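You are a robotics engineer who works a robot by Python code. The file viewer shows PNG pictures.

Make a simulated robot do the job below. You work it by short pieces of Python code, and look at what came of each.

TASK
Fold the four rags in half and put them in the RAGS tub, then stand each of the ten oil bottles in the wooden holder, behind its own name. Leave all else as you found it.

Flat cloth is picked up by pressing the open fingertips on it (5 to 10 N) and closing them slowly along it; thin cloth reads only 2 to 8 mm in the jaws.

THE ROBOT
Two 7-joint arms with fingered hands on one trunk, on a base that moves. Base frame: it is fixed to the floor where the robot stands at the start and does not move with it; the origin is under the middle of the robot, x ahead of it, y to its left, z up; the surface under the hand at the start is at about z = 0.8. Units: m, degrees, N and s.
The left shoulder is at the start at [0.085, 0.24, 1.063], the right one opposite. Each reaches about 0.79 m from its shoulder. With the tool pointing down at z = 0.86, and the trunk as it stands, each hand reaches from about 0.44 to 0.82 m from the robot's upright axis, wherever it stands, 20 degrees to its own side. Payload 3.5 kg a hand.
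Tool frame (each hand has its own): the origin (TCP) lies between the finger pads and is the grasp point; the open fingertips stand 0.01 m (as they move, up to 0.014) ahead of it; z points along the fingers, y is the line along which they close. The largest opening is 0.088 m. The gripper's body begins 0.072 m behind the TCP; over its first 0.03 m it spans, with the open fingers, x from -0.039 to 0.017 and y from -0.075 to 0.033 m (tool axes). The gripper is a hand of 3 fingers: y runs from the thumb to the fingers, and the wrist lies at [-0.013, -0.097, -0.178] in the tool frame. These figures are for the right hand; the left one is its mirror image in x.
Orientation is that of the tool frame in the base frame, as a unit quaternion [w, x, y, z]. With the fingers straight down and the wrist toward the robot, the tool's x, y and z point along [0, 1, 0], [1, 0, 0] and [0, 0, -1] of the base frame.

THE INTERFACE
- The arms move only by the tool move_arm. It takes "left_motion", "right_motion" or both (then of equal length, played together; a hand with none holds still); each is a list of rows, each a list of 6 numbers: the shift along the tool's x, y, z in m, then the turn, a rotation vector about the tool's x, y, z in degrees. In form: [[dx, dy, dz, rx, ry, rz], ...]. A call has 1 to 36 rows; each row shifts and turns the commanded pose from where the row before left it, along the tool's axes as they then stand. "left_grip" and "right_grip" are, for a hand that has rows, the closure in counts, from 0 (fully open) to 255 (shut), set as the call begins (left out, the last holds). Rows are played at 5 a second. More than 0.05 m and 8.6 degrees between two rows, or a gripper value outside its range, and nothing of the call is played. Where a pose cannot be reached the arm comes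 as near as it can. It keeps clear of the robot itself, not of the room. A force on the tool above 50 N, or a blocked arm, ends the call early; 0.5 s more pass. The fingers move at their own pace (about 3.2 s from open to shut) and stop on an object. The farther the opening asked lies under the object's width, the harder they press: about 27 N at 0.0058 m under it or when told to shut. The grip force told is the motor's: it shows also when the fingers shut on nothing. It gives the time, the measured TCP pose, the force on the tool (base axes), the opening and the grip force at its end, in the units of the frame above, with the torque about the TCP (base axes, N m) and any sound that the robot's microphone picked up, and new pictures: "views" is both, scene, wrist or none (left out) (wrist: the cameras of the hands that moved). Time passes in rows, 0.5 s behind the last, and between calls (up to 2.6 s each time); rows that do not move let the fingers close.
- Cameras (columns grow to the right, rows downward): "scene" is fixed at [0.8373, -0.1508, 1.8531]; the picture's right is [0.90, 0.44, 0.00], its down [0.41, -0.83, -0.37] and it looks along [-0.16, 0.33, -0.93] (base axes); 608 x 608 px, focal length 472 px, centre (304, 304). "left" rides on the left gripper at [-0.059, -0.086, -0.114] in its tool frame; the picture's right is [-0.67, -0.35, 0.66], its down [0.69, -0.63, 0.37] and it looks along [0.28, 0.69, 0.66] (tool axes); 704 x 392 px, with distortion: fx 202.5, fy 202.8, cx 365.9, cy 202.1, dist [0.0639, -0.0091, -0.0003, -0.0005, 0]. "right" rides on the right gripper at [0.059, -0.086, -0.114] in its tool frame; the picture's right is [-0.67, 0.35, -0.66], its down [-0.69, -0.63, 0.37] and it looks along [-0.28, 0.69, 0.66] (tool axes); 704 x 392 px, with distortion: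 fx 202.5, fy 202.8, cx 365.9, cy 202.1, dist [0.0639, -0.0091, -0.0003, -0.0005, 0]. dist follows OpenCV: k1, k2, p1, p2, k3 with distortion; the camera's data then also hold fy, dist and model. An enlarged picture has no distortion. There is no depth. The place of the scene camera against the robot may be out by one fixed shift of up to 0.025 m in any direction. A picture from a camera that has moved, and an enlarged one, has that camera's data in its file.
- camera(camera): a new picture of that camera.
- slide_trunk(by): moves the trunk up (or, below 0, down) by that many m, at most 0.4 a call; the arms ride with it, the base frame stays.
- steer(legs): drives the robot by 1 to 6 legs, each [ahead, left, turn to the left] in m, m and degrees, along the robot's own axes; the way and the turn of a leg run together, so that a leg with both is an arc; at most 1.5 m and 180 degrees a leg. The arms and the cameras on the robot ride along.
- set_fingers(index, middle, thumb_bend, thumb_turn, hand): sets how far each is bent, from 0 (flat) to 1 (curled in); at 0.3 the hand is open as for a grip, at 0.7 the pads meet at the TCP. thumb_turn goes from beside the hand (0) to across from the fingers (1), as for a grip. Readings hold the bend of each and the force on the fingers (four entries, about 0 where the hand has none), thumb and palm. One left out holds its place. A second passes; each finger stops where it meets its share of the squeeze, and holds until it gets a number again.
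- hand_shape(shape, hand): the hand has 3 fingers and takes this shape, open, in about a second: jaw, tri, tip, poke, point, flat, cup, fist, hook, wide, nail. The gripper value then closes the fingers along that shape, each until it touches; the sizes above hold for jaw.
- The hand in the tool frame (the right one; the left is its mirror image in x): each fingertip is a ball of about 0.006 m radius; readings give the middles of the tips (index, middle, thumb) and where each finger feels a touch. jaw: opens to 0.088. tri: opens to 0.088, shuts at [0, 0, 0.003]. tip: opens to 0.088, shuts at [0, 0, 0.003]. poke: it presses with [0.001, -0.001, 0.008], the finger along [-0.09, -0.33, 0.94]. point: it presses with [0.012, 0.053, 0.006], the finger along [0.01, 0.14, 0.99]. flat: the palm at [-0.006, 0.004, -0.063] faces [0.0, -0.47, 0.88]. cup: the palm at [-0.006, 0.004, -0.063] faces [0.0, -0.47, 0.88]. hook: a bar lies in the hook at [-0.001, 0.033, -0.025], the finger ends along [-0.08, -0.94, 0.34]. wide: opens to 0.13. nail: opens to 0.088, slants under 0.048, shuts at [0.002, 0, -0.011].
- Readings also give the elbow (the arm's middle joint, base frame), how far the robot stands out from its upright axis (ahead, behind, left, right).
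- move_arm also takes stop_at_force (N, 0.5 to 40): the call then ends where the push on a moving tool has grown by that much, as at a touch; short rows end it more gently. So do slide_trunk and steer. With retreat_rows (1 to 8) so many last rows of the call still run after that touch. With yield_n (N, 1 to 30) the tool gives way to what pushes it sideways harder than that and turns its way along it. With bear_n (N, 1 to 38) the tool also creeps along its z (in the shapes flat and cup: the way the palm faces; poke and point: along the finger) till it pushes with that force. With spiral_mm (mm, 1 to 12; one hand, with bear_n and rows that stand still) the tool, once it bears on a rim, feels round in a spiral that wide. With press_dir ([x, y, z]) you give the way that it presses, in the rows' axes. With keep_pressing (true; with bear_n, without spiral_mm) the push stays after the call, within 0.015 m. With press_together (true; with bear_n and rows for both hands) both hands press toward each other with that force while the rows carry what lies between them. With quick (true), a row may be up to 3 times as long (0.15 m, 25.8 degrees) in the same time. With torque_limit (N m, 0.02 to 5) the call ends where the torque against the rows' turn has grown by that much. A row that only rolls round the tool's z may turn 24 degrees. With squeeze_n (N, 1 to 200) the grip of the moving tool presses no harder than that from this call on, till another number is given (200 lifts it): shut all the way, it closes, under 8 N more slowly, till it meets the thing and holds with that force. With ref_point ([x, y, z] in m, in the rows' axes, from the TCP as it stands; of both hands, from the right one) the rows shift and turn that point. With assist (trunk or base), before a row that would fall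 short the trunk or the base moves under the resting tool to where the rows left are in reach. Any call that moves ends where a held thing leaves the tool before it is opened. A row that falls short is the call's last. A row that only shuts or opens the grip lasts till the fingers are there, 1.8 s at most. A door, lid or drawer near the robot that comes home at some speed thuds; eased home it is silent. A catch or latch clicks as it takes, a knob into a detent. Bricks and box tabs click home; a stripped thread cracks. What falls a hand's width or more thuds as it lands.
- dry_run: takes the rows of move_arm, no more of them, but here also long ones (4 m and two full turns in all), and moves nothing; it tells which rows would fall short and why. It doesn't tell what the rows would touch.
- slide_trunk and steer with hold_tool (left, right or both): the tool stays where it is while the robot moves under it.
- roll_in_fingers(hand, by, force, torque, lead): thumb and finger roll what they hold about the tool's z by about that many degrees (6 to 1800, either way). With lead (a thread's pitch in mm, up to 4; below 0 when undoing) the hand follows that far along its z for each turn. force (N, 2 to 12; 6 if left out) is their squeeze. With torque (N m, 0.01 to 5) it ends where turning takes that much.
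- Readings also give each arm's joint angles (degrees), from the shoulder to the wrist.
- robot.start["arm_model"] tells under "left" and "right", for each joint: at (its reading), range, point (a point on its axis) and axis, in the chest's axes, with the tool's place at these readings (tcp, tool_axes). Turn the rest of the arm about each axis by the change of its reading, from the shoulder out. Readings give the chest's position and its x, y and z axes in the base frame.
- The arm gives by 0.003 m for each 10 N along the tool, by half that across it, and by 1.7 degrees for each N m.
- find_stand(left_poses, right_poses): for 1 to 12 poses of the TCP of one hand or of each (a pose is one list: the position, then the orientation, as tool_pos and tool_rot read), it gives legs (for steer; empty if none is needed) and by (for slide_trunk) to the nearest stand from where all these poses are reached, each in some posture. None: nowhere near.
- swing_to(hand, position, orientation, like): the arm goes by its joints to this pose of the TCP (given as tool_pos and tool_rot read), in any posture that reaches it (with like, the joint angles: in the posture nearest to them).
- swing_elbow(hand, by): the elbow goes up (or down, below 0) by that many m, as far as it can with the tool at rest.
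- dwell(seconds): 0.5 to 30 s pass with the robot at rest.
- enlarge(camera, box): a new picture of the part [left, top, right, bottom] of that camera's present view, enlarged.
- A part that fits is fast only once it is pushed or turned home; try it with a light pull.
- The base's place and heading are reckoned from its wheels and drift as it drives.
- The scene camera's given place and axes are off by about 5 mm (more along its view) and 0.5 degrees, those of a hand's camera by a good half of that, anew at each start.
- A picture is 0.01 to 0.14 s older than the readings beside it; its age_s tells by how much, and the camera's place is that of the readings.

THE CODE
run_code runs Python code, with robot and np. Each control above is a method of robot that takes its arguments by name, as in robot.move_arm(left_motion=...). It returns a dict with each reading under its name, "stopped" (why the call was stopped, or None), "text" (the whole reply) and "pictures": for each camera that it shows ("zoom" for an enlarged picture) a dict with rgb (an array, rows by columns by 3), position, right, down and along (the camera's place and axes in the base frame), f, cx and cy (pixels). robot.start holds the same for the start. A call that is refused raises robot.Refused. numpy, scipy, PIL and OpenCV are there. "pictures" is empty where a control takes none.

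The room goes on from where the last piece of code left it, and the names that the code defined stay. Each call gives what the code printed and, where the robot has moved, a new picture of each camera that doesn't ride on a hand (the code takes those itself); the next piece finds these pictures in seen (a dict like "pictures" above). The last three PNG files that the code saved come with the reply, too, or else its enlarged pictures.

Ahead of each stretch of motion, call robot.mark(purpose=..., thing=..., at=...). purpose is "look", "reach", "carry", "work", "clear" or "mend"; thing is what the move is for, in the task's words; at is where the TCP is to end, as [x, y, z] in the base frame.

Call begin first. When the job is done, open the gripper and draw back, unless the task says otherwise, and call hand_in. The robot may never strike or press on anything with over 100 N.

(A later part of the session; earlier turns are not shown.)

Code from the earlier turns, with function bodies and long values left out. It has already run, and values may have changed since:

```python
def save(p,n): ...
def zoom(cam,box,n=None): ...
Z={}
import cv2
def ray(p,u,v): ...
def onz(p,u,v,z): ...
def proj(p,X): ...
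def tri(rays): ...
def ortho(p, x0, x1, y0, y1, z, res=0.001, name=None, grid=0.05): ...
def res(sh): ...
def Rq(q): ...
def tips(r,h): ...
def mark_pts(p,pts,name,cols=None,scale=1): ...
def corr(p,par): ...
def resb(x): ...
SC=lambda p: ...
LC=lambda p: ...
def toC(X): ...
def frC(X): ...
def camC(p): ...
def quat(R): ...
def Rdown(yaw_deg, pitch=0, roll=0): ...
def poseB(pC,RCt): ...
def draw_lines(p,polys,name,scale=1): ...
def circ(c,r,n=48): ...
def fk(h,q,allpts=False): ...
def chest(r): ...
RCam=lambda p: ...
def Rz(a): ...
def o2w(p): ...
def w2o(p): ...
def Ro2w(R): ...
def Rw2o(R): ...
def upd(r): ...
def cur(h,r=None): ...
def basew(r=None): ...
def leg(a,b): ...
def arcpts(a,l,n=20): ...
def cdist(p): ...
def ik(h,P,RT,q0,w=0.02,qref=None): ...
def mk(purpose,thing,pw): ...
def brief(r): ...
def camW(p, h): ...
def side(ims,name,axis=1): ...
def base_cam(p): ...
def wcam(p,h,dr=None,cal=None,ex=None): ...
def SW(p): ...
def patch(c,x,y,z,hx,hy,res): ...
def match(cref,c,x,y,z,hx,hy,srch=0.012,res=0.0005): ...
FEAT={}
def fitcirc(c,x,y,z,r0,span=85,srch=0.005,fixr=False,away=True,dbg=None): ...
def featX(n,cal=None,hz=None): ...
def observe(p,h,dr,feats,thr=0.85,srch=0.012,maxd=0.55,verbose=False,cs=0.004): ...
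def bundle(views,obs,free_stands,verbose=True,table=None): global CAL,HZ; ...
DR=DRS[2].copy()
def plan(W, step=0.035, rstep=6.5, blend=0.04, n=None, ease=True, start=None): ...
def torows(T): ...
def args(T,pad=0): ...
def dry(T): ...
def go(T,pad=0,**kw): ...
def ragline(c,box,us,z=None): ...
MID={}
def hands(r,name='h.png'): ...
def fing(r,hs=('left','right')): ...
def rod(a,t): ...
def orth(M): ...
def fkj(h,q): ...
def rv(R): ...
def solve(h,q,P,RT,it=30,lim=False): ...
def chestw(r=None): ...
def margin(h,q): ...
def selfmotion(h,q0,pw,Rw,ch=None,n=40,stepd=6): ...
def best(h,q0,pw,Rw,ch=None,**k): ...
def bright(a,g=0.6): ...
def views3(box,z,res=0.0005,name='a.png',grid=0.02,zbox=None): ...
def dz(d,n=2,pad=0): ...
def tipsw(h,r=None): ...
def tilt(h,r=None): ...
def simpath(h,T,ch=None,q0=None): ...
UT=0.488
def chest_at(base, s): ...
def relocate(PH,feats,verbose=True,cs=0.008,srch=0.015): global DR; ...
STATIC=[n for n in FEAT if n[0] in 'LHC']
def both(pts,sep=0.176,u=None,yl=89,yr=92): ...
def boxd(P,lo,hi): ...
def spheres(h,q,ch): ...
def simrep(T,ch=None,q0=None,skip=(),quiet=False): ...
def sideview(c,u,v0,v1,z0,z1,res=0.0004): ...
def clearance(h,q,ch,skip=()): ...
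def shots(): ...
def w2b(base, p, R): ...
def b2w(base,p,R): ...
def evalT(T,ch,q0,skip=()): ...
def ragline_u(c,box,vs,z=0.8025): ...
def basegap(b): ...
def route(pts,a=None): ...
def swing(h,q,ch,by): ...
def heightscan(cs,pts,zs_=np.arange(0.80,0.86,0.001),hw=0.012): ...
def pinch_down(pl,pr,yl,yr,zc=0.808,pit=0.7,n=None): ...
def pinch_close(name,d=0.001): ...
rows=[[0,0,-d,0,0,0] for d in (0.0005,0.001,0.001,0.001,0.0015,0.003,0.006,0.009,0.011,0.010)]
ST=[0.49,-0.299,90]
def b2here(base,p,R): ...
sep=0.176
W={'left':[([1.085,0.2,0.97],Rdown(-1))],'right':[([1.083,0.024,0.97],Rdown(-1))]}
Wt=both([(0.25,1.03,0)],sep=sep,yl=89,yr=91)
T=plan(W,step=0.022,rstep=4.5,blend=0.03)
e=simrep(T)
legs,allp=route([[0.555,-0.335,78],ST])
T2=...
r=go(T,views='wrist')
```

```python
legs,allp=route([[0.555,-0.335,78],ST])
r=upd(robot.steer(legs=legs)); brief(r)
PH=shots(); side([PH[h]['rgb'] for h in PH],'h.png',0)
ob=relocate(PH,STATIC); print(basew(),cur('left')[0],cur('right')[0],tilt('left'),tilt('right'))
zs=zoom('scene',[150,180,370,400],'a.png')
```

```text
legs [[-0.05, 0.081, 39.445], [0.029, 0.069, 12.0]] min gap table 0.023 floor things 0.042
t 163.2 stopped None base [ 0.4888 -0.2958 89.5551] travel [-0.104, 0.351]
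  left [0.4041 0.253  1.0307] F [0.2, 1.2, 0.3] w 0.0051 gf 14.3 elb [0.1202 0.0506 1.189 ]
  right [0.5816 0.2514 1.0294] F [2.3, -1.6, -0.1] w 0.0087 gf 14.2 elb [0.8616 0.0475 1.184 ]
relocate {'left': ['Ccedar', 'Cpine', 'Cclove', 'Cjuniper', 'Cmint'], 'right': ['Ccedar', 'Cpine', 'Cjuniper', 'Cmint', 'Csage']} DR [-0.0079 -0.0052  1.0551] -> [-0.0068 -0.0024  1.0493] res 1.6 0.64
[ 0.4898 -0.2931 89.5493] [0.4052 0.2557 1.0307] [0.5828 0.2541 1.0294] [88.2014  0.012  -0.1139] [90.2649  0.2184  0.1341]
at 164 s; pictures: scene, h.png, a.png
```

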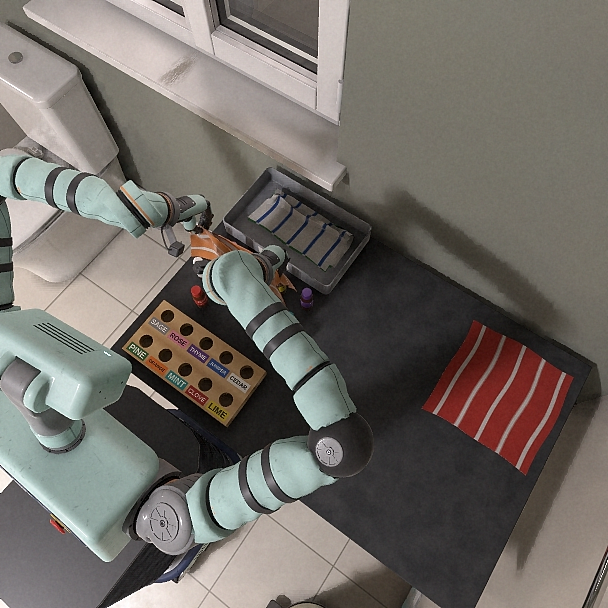

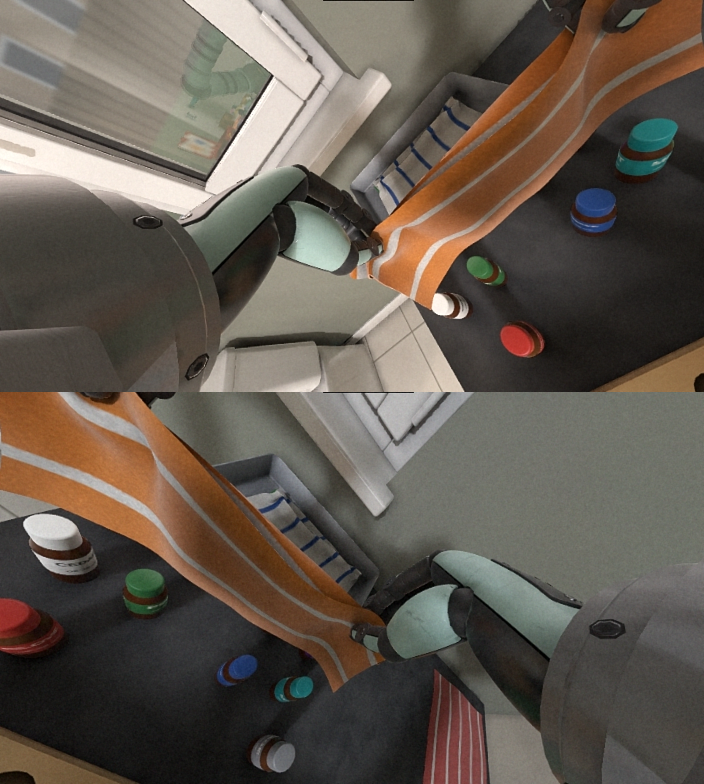

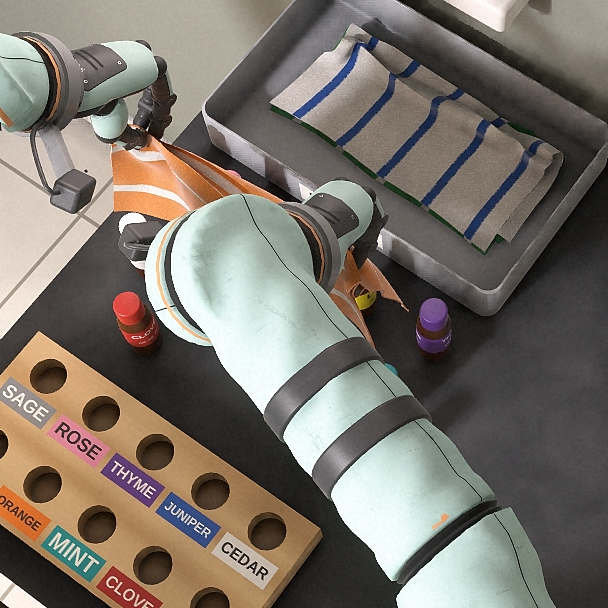

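```python
c=SW(zs); cl=wcam(PH['left'],'left'); cr=wcam(PH['right'],'right')
for uv in [(408,309),(376,346),(114,211)]:
    o,d=ray(c,*uv); print(uv,[o+d*(z_-o[2])/d[2] for z_ in (0.91,0.93,0.95,0.97)])
print('near right corner',tri([ray(c,376,346),ray(cr,334,300)]),'near left',tri([ray(c,114,211),ray(cl,430,307)]))
zoom('scene',[255,250,315,320],'a.png'); zr=zoom('right',[250,150,470,330],'b.png')
```

```text
(408, 309) [array([0.6092, 0.2944, 0.91  ]), array([0.6143, 0.2878, 0.93  ]), array([0.6195, 0.2811, 0.95  ]), array([0.6247, 0.2745, 0.97  ])]
(376, 346) [array([0.607 , 0.2545, 0.91  ]), array([0.6122, 0.2487, 0.93  ]), array([0.6174, 0.2429, 0.95  ]), array([0.6226, 0.2371, 0.97  ])]
(114, 211) [array([0.3629, 0.2267, 0.91  ]), array([0.3732, 0.2215, 0.93  ]), array([0.3836, 0.2163, 0.95  ]), array([0.3939, 0.2111, 0.97  ])]
near right corner (array([0.6205, 0.2363, 0.9594]), [0.003712726829274911, 0.0037127268292751836]) near left (array([0.3879, 0.2152, 0.9587]), [0.0011110072345427598, 0.0011110072345428346])
at 164 s; pictures: a.png, b.png
```

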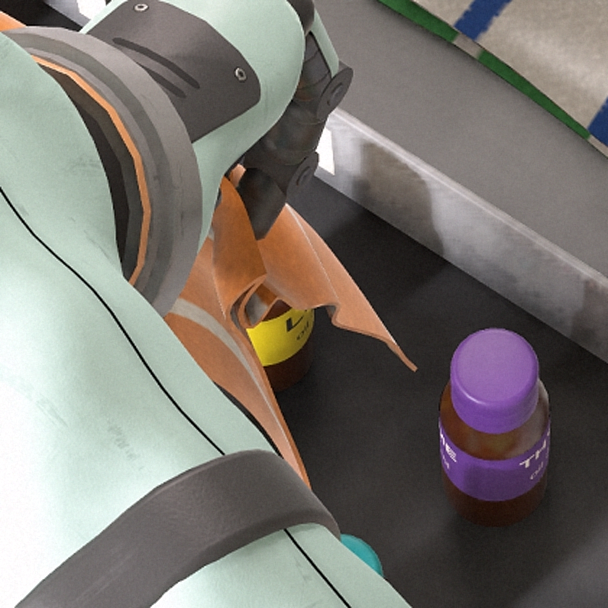

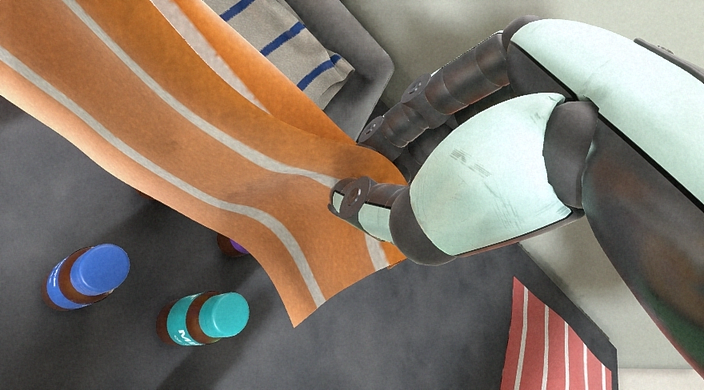

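```python
T=plan(both([(0.382,1.01,0),(0.385,0.905,0),(0.432,0.892,3),(0.485,0.843,7),(0.503,0.832,7)],sep=0.177,yl=89,yr=91),step=0.018,blend=[0.04,0.02,0.02,0.01])
simrep(T); r=go(T,views='wrist'); fing(r); hands(r)
cs=views3((0.31,0.67,0.34,0.58),0.816,0.0007)
zoom('scene',[210,150,390,330],'b.png');
```

```text
left q [107.  33. -86.  48.  83. -58.  66.] margin 33.1 j1 err 0.0 elb [0.2357 0.1417 1.0271] [('sill', 0.025, 'knuckle'), ('rimB', 0.04, 'knuckle'), ('rimL', 0.053, 'knuckle')]
right q [ 108.   30.  -85.   44. -128.   58. -147.] margin 24.8 j7 err 0.0 elb [0.7356 0.1385 1.024 ] [('sill', 0.036, 'knuckle'), ('rimB', 0.04, 'knuckle'), ('rimR', 0.052, 'knuckle')]
t 170.1 stopped None base [ 0.4899 -0.2932 89.5493] travel [-0.104, 0.351]
  left [0.3979 0.5029 0.8326] F [0.6, 0.5, 0.7] w 0.0051 gf 14.4 elb [0.2295 0.1409 1.028 ]
  right [0.5764 0.5032 0.8317] F [0.8, 0.9, 0.0] w 0.0087 gf 14.4 elb [0.7392 0.1376 1.027 ]
  left ff [0.0, 0.0, 0.0, 0.0, 0.1, 0.1] tips [[-0.0055, 0.0066, 0.0027], [0.0086, 0.006, 0.0032], [-0.0002, -0.0052, 0.0007]]
  right ff [0.1, 0.0, 0.1, 0.0, 0.0, 0.0] tips [[0.0035, 0.0077, 0.0016], [-0.0088, 0.009, 0.0023], [0.0022, -0.0036, 0.0011]]
at 170 s; pictures: scene, h.png, a.png, b.png
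```

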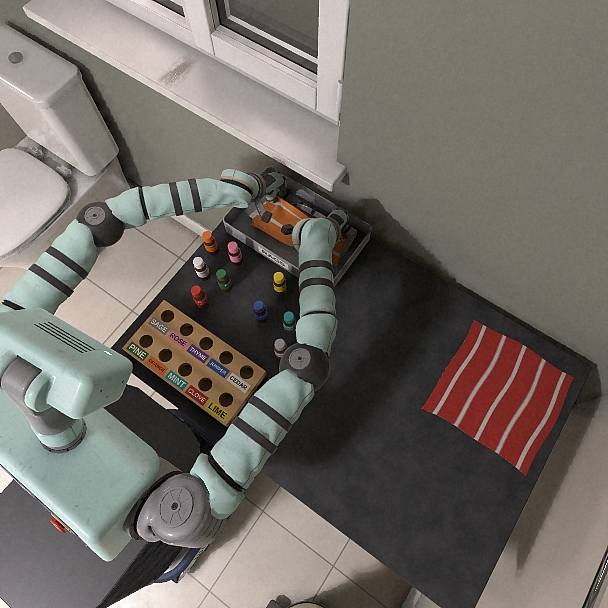

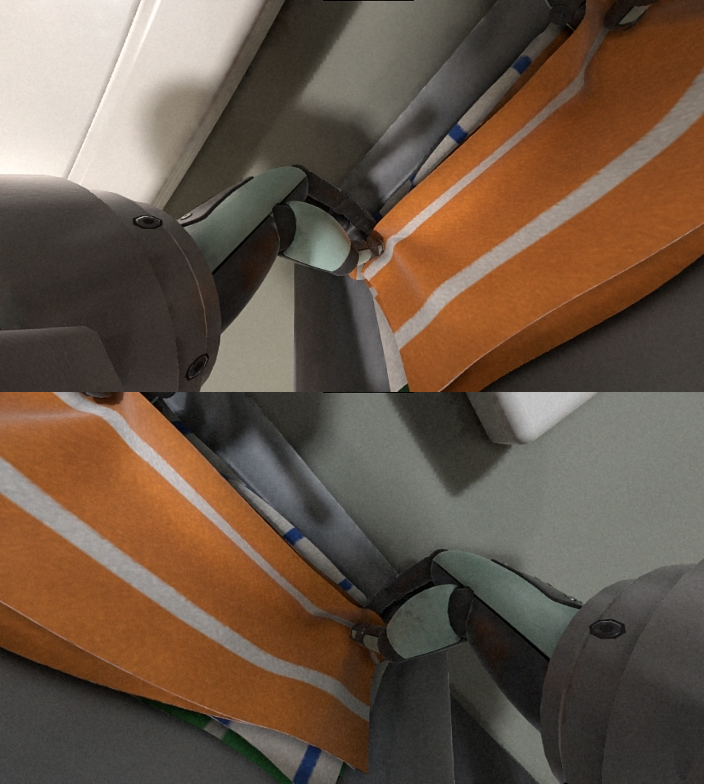

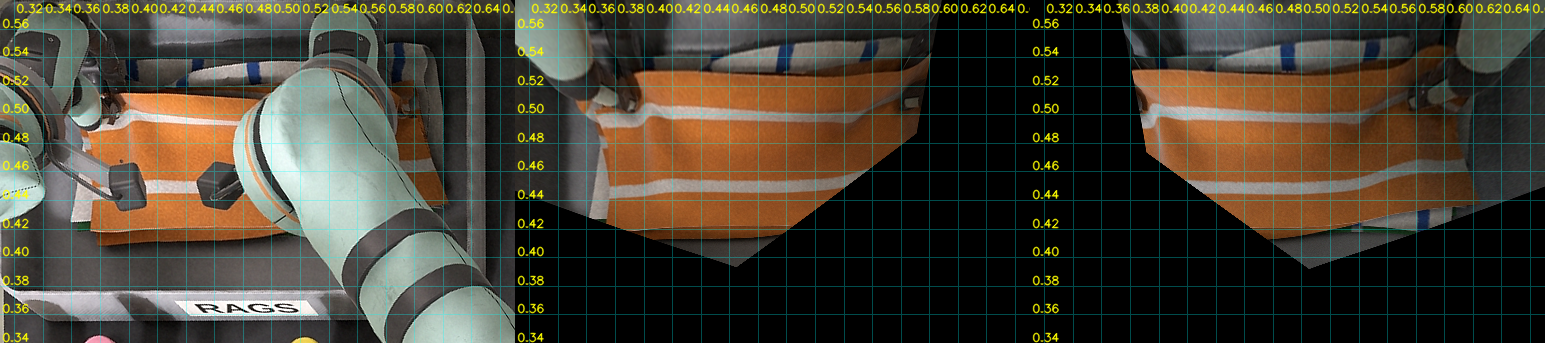

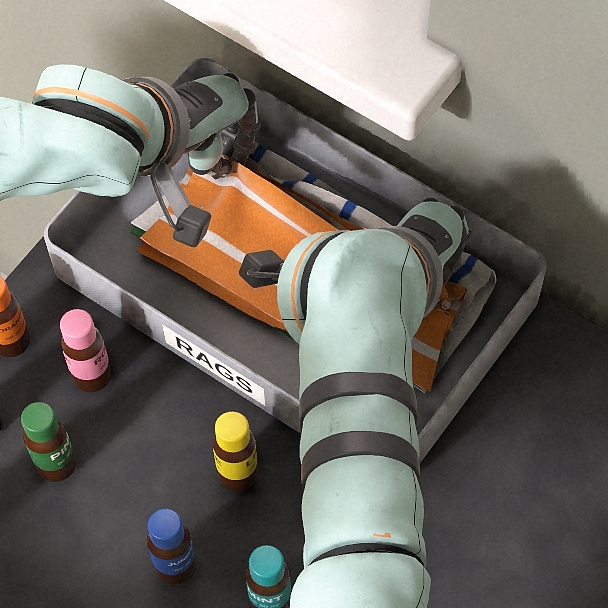

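```python
SO=[0.648,-0.33,38]
ur=MID['red'][0]
RD=Rdown(5,-4)
G={'left':([ur-0.049,0.274,0.96],RD),'right':([1.07,-0.09,0.96],Rdown(10,0))}
W=both([(0.499,0.853,9,0.177),(0.45,0.895,6,0.177)],yl=89,yr=91)
for h in W: W[h].append(w2b(SO,*G[h]))
T=plan(W,step=0.025,blend=[0.012,0.03])
for h in T: T[h]=[T[h][0]]*3+T[h]
e=simrep(T); print([W[h][-1][0] for h in W],[(np.round(p,3).tolist()) for p,R in T['right'][8:]])
legs,allp=route([[0.555,-0.335,78],SO])
print(min([(round(float(d),3),n,h) for b in allp for h in e for n,(d,_) in clearance(h,e[h],chest_at(b,-0.05)).items()]))
ch=chest_at(SO,-0.05); st={h:(np.array(G[h][0]),G[h][1]) for h in G}
T2=plan({'left':[([ur-0.049,0.274,0.813],RD),([ur-0.049,0.05,0.813],RD),([ur,0.255,0.87],Rdown(0)),([ur,0.255,0.808],Rdown(0))]},start=st); simrep(T2,ch,e)
T3=plan({'right':[([ur,0.075,0.87],Rdown(0)),([ur,0.075,0.808],Rdown(0))]},start=st); simrep(T3,ch,e); dry(T)
```

```text
left q [109.  67. -72.  74. 123. -80.  21.] margin 40.8 j5 err 0.0 elb [0.0792 0.0758 1.088 ] [('sill', 0.01, 'knuckle'), ('rimB', 0.041, 'knuckle'), ('rimL', 0.052, 'knuckle')]
right q [ 138.   53.  -90.  121. -131.  117.  -98.] margin 23.3 j4 err 0.0 elb [0.8105 0.0725 1.193 ] [('sill', 0.024, 'knuckle'), ('rimB', 0.04, 'knuckle'), ('rimR', 0.052, 'knuckle')]
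[array([0.2621, 0.3911, 0.96  ]), array([0.5644, 0.1866, 0.96  ])] [[0.576, 0.435, 0.898], [0.575, 0.413, 0.904], [0.574, 0.389, 0.91], [0.573, 0.366, 0.916], [0.572, 0.343, 0.921], [0.571, 0.319, 0.927], [0.569, 0.296, 0.933], [0.568, 0.273, 0.939], [0.567, 0.249, 0.944], [0.566, 0.226, 0.95], [0.565, 0.206, 0.955], [0.565, 0.192, 0.959], [0.564, 0.187, 0.96]]
legs [[-0.035, -0.069, -11.549], [0.055, -0.078, -40.0]] min gap table 0.019 floor things 0.024
(0.098, 'sill', 'left')
left q [ 94.  57. -73.  70. 110. -56.   9.] margin 33.2 j4 err 0.0 elb [0.7128 0.2164 1.011 ] [('table', 0.048, 'knuckle'), ('sage', 0.084, 'upper'), ('mint', 0.096, 'fore')]
right q [ 121.   17.  -98.   73. -139.  107.  -94.] margin 23.9 j4 err 0.0 elb [ 1.0785 -0.1991  1.0707] [('table', 0.048, 'knuckle'), ('rail', 0.099, 'fore'), ('rwall', 0.152, 'fore')]
DRY 20 every row is in reach
left fingertips at the last pose, as now bent (base frame): [[0.343, 0.341, 0.957], [0.332, 0.35, 0.957], [0.331, 0.336, 0.959]]
right fingertips at the last pose, as now bent (base frame): [[0.597, 0.093, 0.958], [0.607, 0.086, 0.958], [0.591, 0.082, 0.959]]
at 170 s; pictures: scene
```

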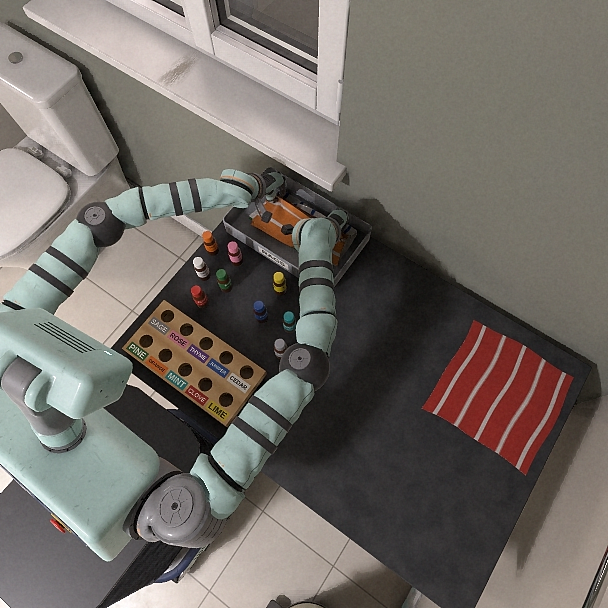

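```python
W=both([(0.500,0.85,10,0.177),(0.489,0.867,14,0.177),(0.45,0.905,8,0.177)],yl=89,yr=91)
for h in W: W[h].append(w2b(SO,*G[h]))
T=plan(W,step=0.022,blend=[0.008,0.01,0.03])
for h in T: T[h]=[T[h][0]]*4+T[h]
e=simrep(T)
mk('clear','orange rag',T['right'][-1][0])
r=go(T,left_grip=172,right_grip=172,views='wrist'); hands(r)
zoom('scene',[235,175,375,315],'b.png');
```

```text
left q [110.  68. -73.  74. 124. -79.  21.] margin 40.3 j5 err 0.0 elb [0.0793 0.0752 1.0903] [('sill', 0.012, 'knuckle'), ('rimB', 0.041, 'knuckle'), ('rimL', 0.052, 'knuckle')]
right q [ 139.   53.  -91.  121. -131.  117.  -98.] margin 23.3 j4 err 0.0 elb [0.8103 0.072  1.1938] [('sill', 0.026, 'knuckle'), ('rimB', 0.04, 'knuckle'), ('rimR', 0.052, 'knuckle')]
t 176.5 stopped None base [ 0.4899 -0.2932 89.5493] travel [-0.104, 0.351]
  left [0.261  0.3908 0.9598] F [0.9, 1.2, 1.3] w 0.027 gf 0.2 elb [0.0773 0.0717 1.09  ]
  right [0.5634 0.1866 0.9601] F [1.5, 0.6, 1.8] w 0.0282 gf 0.1 elb [0.81   0.0721 1.191 ]
at 177 s; pictures: scene, h.png, b.png
```

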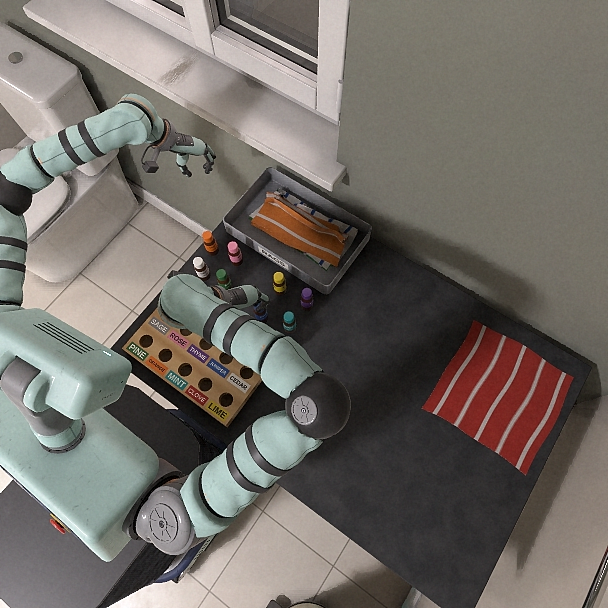

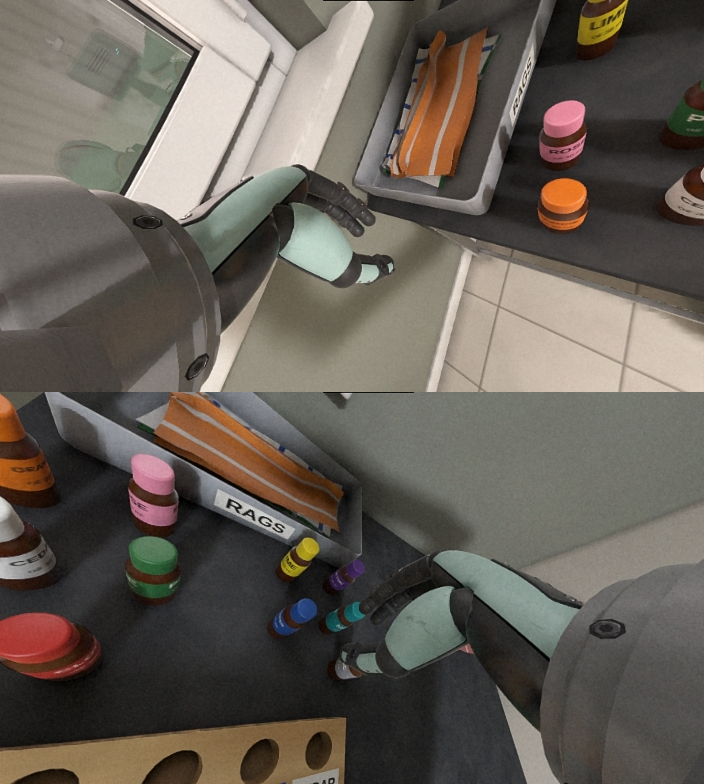

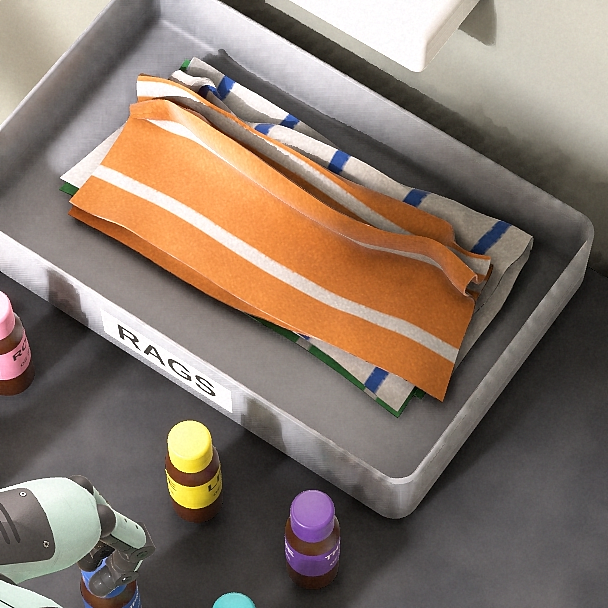

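```python
PH={h:r['pictures'][h] for h in ('left','right')}
ob=relocate(PH,STATIC)
zl=zoom('left',[375,10,515,200]); zr=zoom('right',[130,0,370,160])
side([bright(zl['rgb'],0.8),bright(zr['rgb'],0.8)],'a.png',0)
zs1=zoom('scene',[310,212,366,274]); zs2=zoom('scene',[243,180,303,240])
ims=[cv2.resize(bright(z_['rgb'],0.8),(608,608)) for z_ in (zs2,zs1)]; side(ims,'b.png')
zs=zoom('scene',[240,175,370,290]); ortho(SW(zs),0.33,0.65,0.37,0.57,0.818,0.0004,'c.png',grid=0.02);
```

```text
relocate {'left': ['Corange', 'Crose'], 'right': ['Crose', 'Cpine', 'Clime', 'Cjuniper', 'Hcedar']} DR [-0.0068 -0.0024  1.0493] -> [-0.0065 -0.0041  1.1096] res 0.97 0.3
at 177 s; pictures: a.png, b.png, c.png
```

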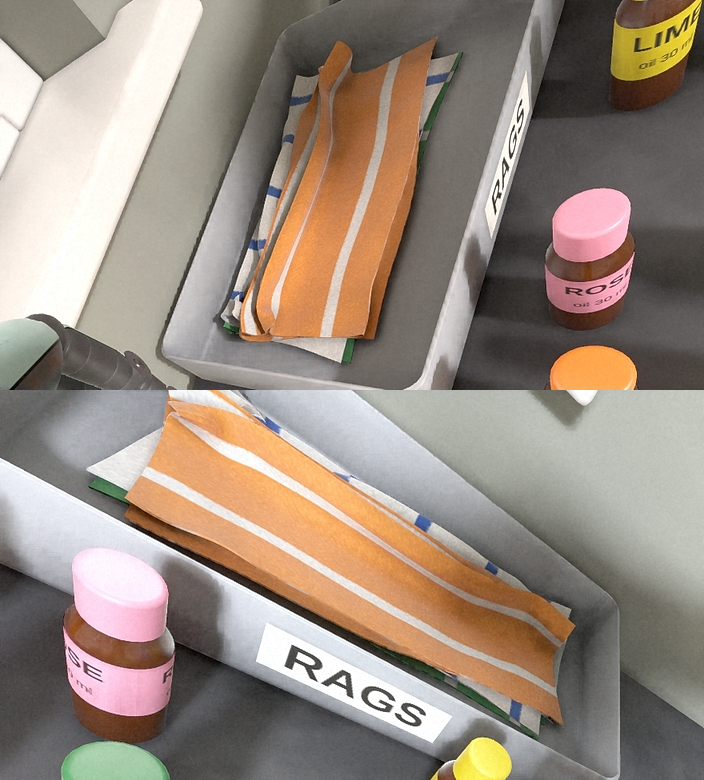

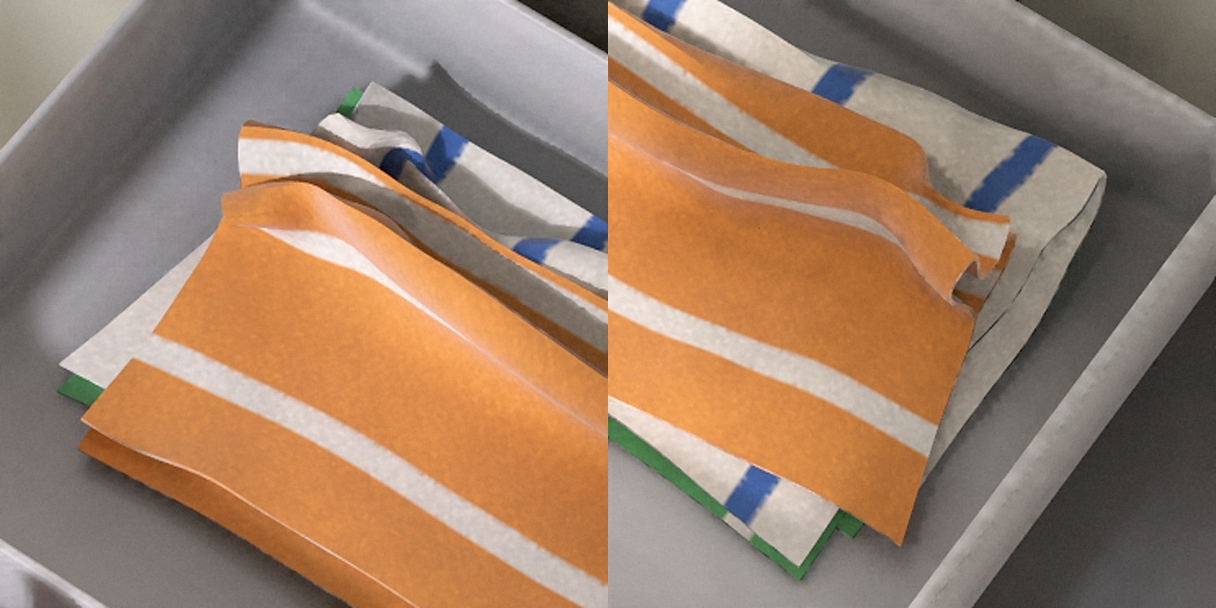

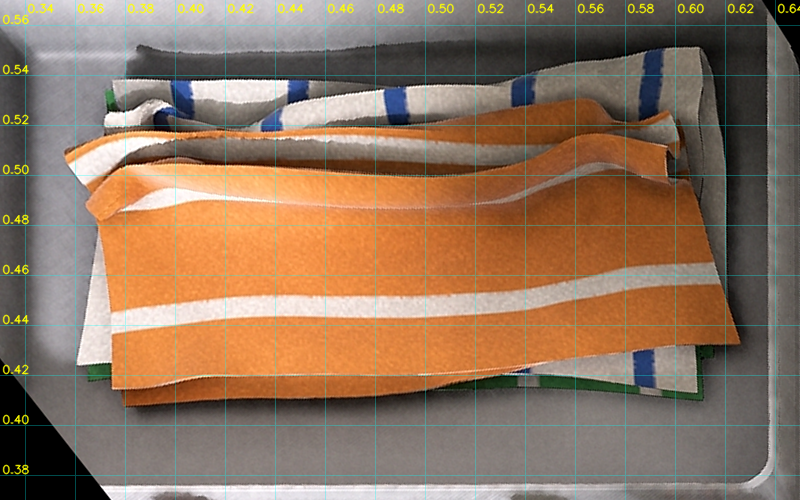

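```python
legs,allp=route([[0.555,-0.338,78],SO])
mk('reach','red rag',[ur-0.049,0.274,0.813])
r=upd(robot.steer(legs=legs)); brief(r)
PH=shots(); side([PH[h]['rgb'] for h in PH],'h.png',0)
ob=relocate(PH,[n for n in FEAT if n[:4] in ('Rred',)]); print(basew(),cur('left')[0],cur('right')[0])
cs=views3((0.94,1.25,0.22,0.55),0.8025,0.0006)
```

```text
legs [[-0.037, -0.069, -11.61], [0.057, -0.076, -40.0]] min gap table 0.020 floor things 0.024
t 179.7 stopped None base [ 0.6458 -0.3334 37.5096] travel [-0.104, 0.351]
  left [1.0474 0.2683 0.9594] F [0.7, 0.5, 0.6] w 0.027 gf 0.1 elb [0.6839 0.2181 1.09  ]
  right [ 1.0707 -0.0952  0.9604] F [-1.0, 0.3, 0.7] w 0.0282 gf 0.0 elb [ 1.1328 -0.3609  1.191 ]
too few {'left': {'Rred0': array([494.1497, 322.9504])}, 'right': {}}
[ 0.6458 -0.3334 37.5096] [1.0474 0.2683 0.9594] [ 1.0707 -0.0952  0.9604]
at 180 s; pictures: scene, h.png, a.png
```

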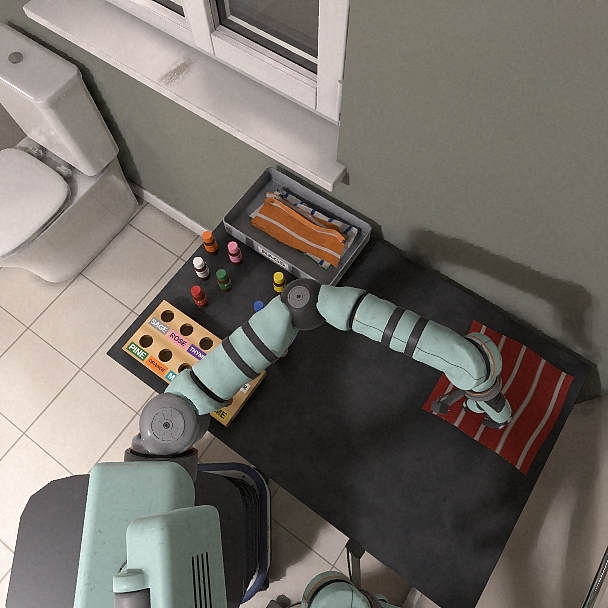

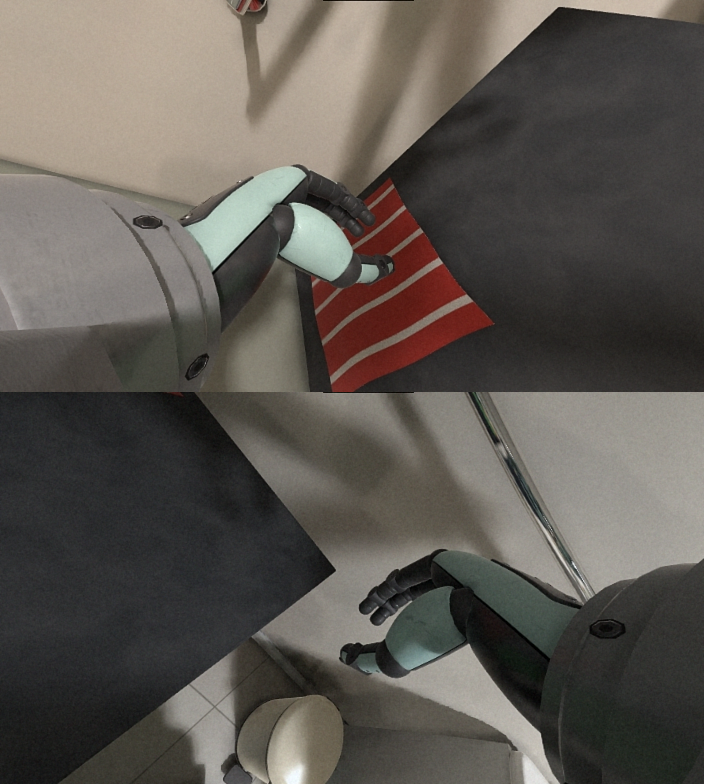

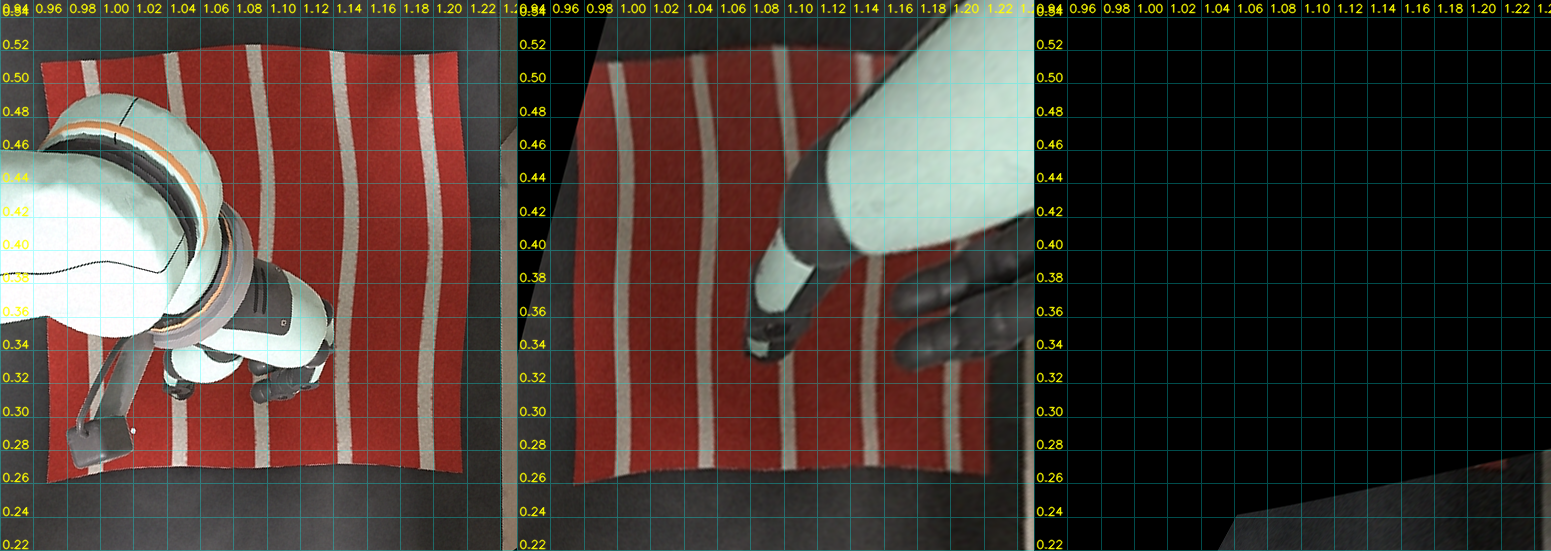

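```python
DR[:2]+=[-0.0055,0.001]
p=np.array([1.048,0.274])
T=plan({'left':[([p[0],p[1],0.86],RD),([p[0],p[1],0.821],RD)]},step=0.02)
T['left']+=[(np.array([p[0],p[1],z]),RD) for z in (0.816,0.8128,0.8128)]
simrep(T); r=go(T,left_grip=30,squeeze_n=200); print(tipsw('left'))
```

```text
left q [ 95.  64. -75.  76. 110. -60.  17.] margin 40.3 j5 err 0.0 elb [0.6817 0.228  1.0247] [('table', 0.052, 'knuckle'), ('sage', 0.09, 'upper'), ('mint', 0.094, 'fore')]
t 182.7 stopped None base [ 0.6402 -0.3324 37.6096] travel [-0.104, 0.351]
  left [1.0481 0.2741 0.8142] F [0.3, 0.0, 5.7] w 0.0789 gf 0.2 elb [0.679  0.2273 1.025 ]
  right [ 1.0654 -0.0943  0.9601] F [-1.2, 0.7, 1.1] w 0.0282 gf 0.3 elb [ 1.1271 -0.3589  1.191 ]
[[1.0932 0.2734 0.8069]
 [1.0921 0.2867 0.8082]
 [1.0028 0.2707 0.8138]]
at 183 s; pictures: scene
```

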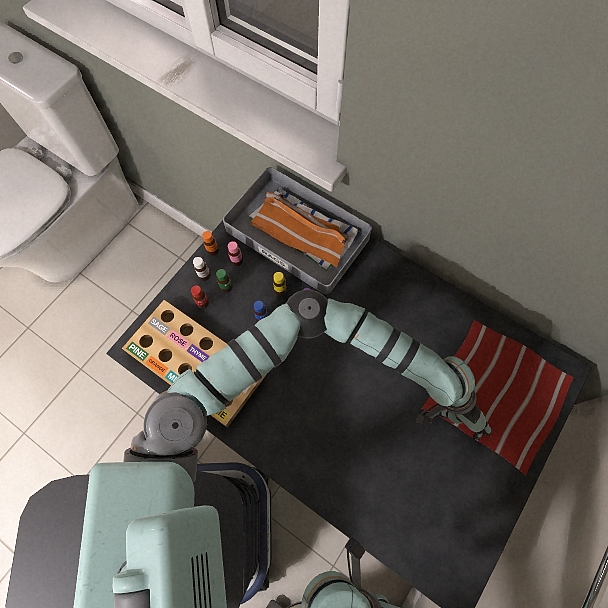

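```python
mk('work','red rag',[1.045,0.055,0.814])
T=plan({'left':[([1.045,0.055,0.8142],RD)]},step=0.016)
simrep(T); r=go(T,bear_n=6,views='wrist'); print(tipsw('left')); hands(r)
cs=views3((0.93,1.25,0.0,0.34),0.8025,0.0006)
```

```text
left q [104.  58. -83. 112.  85. -67.  72.] margin 32.4 j4 err 0.0 elb [0.7214 0.212  1.0491] [('table', 0.053, 'knuckle'), ('sage', 0.09, 'upper'), ('mint', 0.094, 'fore')]
t 186.2 stopped None base [ 0.6402 -0.3324 37.6096] travel [-0.104, 0.351]
  left [1.0449 0.0563 0.8141] F [1.3, 2.0, 5.1] w 0.0789 gf 0.0 elb [0.7201 0.2135 1.043 ]
  right [ 1.0654 -0.0941  0.9601] F [-1.1, 0.6, 1.4] w 0.0282 gf 0.0 elb [ 1.1271 -0.3589  1.191 ]
[[1.0899 0.056  0.8069]
 [1.0887 0.0693 0.8082]
 [0.9996 0.0525 0.8136]]
at 186 s; pictures: scene, h.png, a.png
```

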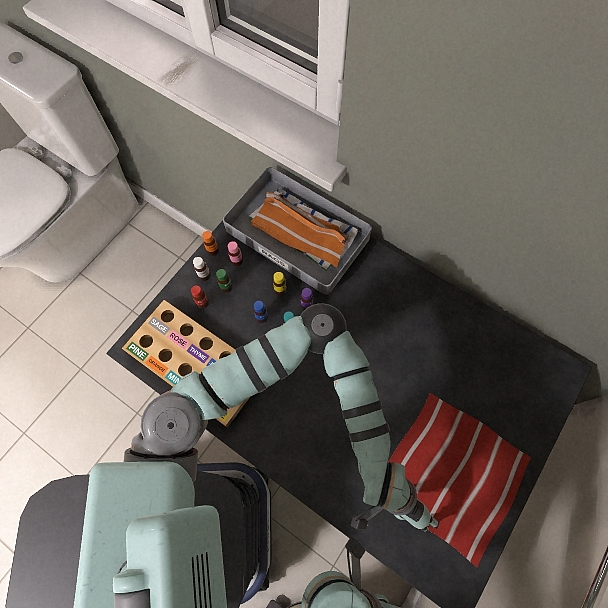

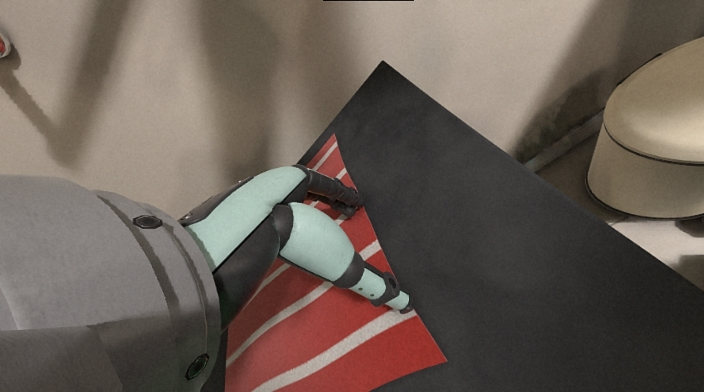

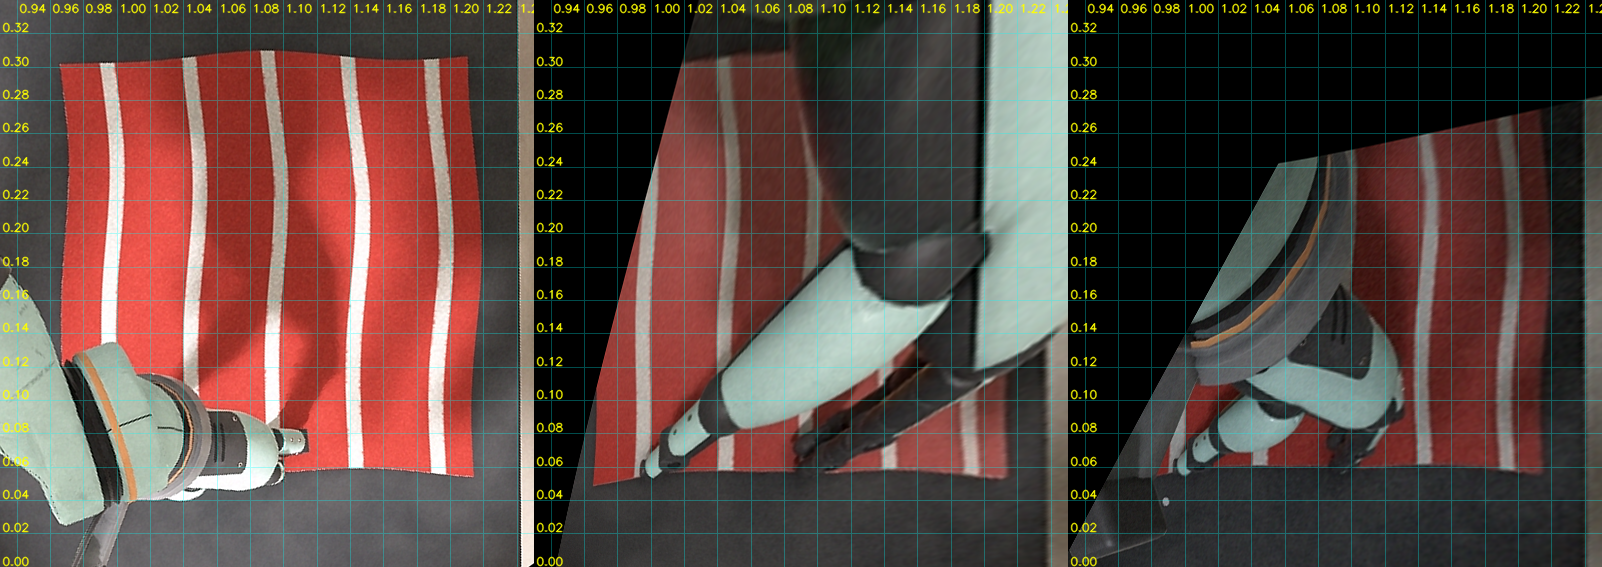

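```python
zs=zoom('scene',[370,380,545,570]); Z['red2']=zs
R0=Rdown(0,0.25)
mk('reach','red rag',[1.089,0.093,0.81])
T=plan({'left':[([1.047,0.062,0.85],Rdown(4,-3)),([1.075,0.20,0.885],Rdown(1,0)),([1.0905,0.273,0.875],R0)],
        'right':[([1.068,-0.092,0.958],Rdown(9,0)),([1.08,0.01,0.915],Rdown(3,0)),([1.089,0.093,0.875],R0)]},step=0.028,blend=0.025)
simrep(T); dry(T)
```

```text
left q [ 99.  58. -69.  66. 116. -66.   8.] margin 32.2 j4 err 0.0 elb [0.7146 0.2163 1.0355] [('table', 0.053, 'knuckle'), ('sage', 0.102, 'upper'), ('mint', 0.118, 'fore')]
right q [ 127.   16.  -96.   65. -135.  110. -104.] margin 23.7 j4 err 0.0 elb [ 1.0546 -0.1956  1.1023] [('rail', 0.103, 'fore'), ('table', 0.115, 'knuckle'), ('cabinet', 0.156, 'upper')]
DRY 12 every row is in reach
left fingertips at the last pose, as now bent (base frame): [[1.179, 0.059, 0.867], [1.182, 0.073, 0.868], [1.091, 0.081, 0.868]]
right fingertips at the last pose, as now bent (base frame): [[1.122, -0.102, 0.871], [1.119, -0.115, 0.872], [1.08, -0.099, 0.873]]
at 186 s; pictures: scene, 290_zoom.png
```

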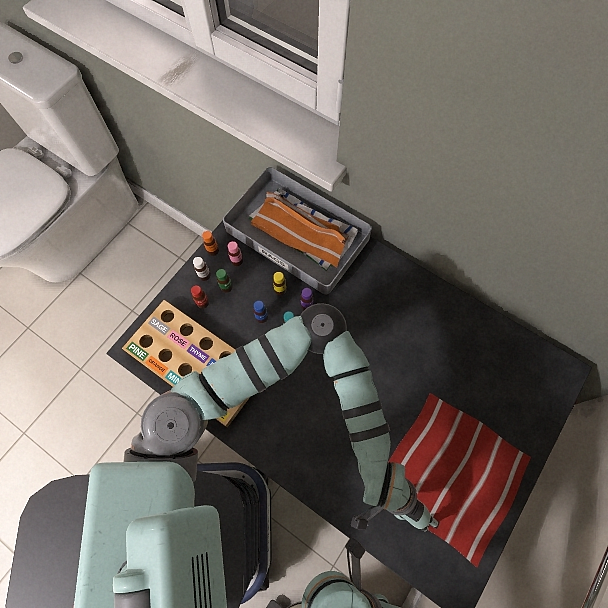

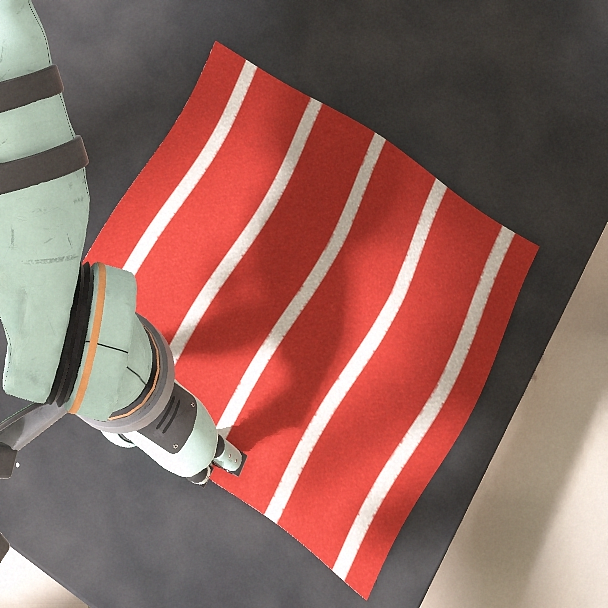

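```python
r=go(T,views='wrist'); hands(r)
def stripe_u(c,v,u0,z=0.8022,w=0.015):
    I=ortho(c,u0-w,u0+w,v-0.004,v+0.004,z,0.00025,grid=0).astype(float); g=I[...,1].mean(0); g=(g-g.min())/(g.max()-g.min()); m=g>0.5
    return round(u0-w+0.00025*np.nonzero(m)[0].mean(),4)
cS=SW(Z['red2']); cL=wcam(r['pictures']['left'],'left'); cR_=wcam(r['pictures']['right'],'right')
for v in (0.12,0.15,0.18,0.21,0.24,0.273): print(v,[stripe_u(c,v,1.095) for c in (cS,cL,cR_)])
print(ragline_u(cS,(0.95,1.235,0.0,0.33),[0.15,0.2,0.273]),ragline_u(SW(Z['rags']),(0.95,1.235,0.24,0.54),[0.306,0.486]),[stripe_u(SW(Z['rags']),v,1.095) for v in (0.306,0.486)],stripe_u(cS,0.1,1.095))
cs=views3((0.93,1.25,0.0,0.34),0.8025,0.0006)
```

```text
t 189.7 stopped None base [ 0.6402 -0.3324 37.6096] travel [-0.104, 0.351]
  left [1.0931 0.2715 0.8716] F [0.2, -0.8, 2.0] w 0.0789 gf 0.0 elb [0.7156 0.2157 1.031 ]
  right [1.0897 0.0928 0.8753] F [2.7, -0.1, 1.9] w 0.0282 gf 0.0 elb [ 1.054  -0.1974  1.106 ]
0.12 [np.float64(1.093), np.float64(1.0929), np.float64(1.0938)]
0.15 [np.float64(1.0939), np.float64(1.0939), np.float64(1.0945)]
0.18 [np.float64(1.0961), np.float64(1.0961), np.float64(1.0968)]
0.21 [np.float64(1.0981), np.float64(1.0983), np.float64(1.099)]
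0.24 [np.float64(1.098), np.float64(1.0979), np.float64(1.0989)]
0.273 [np.float64(1.0943), np.float64(1.0941), np.float64(1.0952)]
[[0.15   0.9657 1.2167]
 [0.2    0.9688 1.2188]
 [0.273  0.9688 1.2117]] [[0.306  0.9688 1.2157]
 [0.486  0.9672 1.2152]] [np.float64(1.0959), np.float64(1.0954)] 1.0932
at 190 s; pictures: scene, h.png, a.png
```

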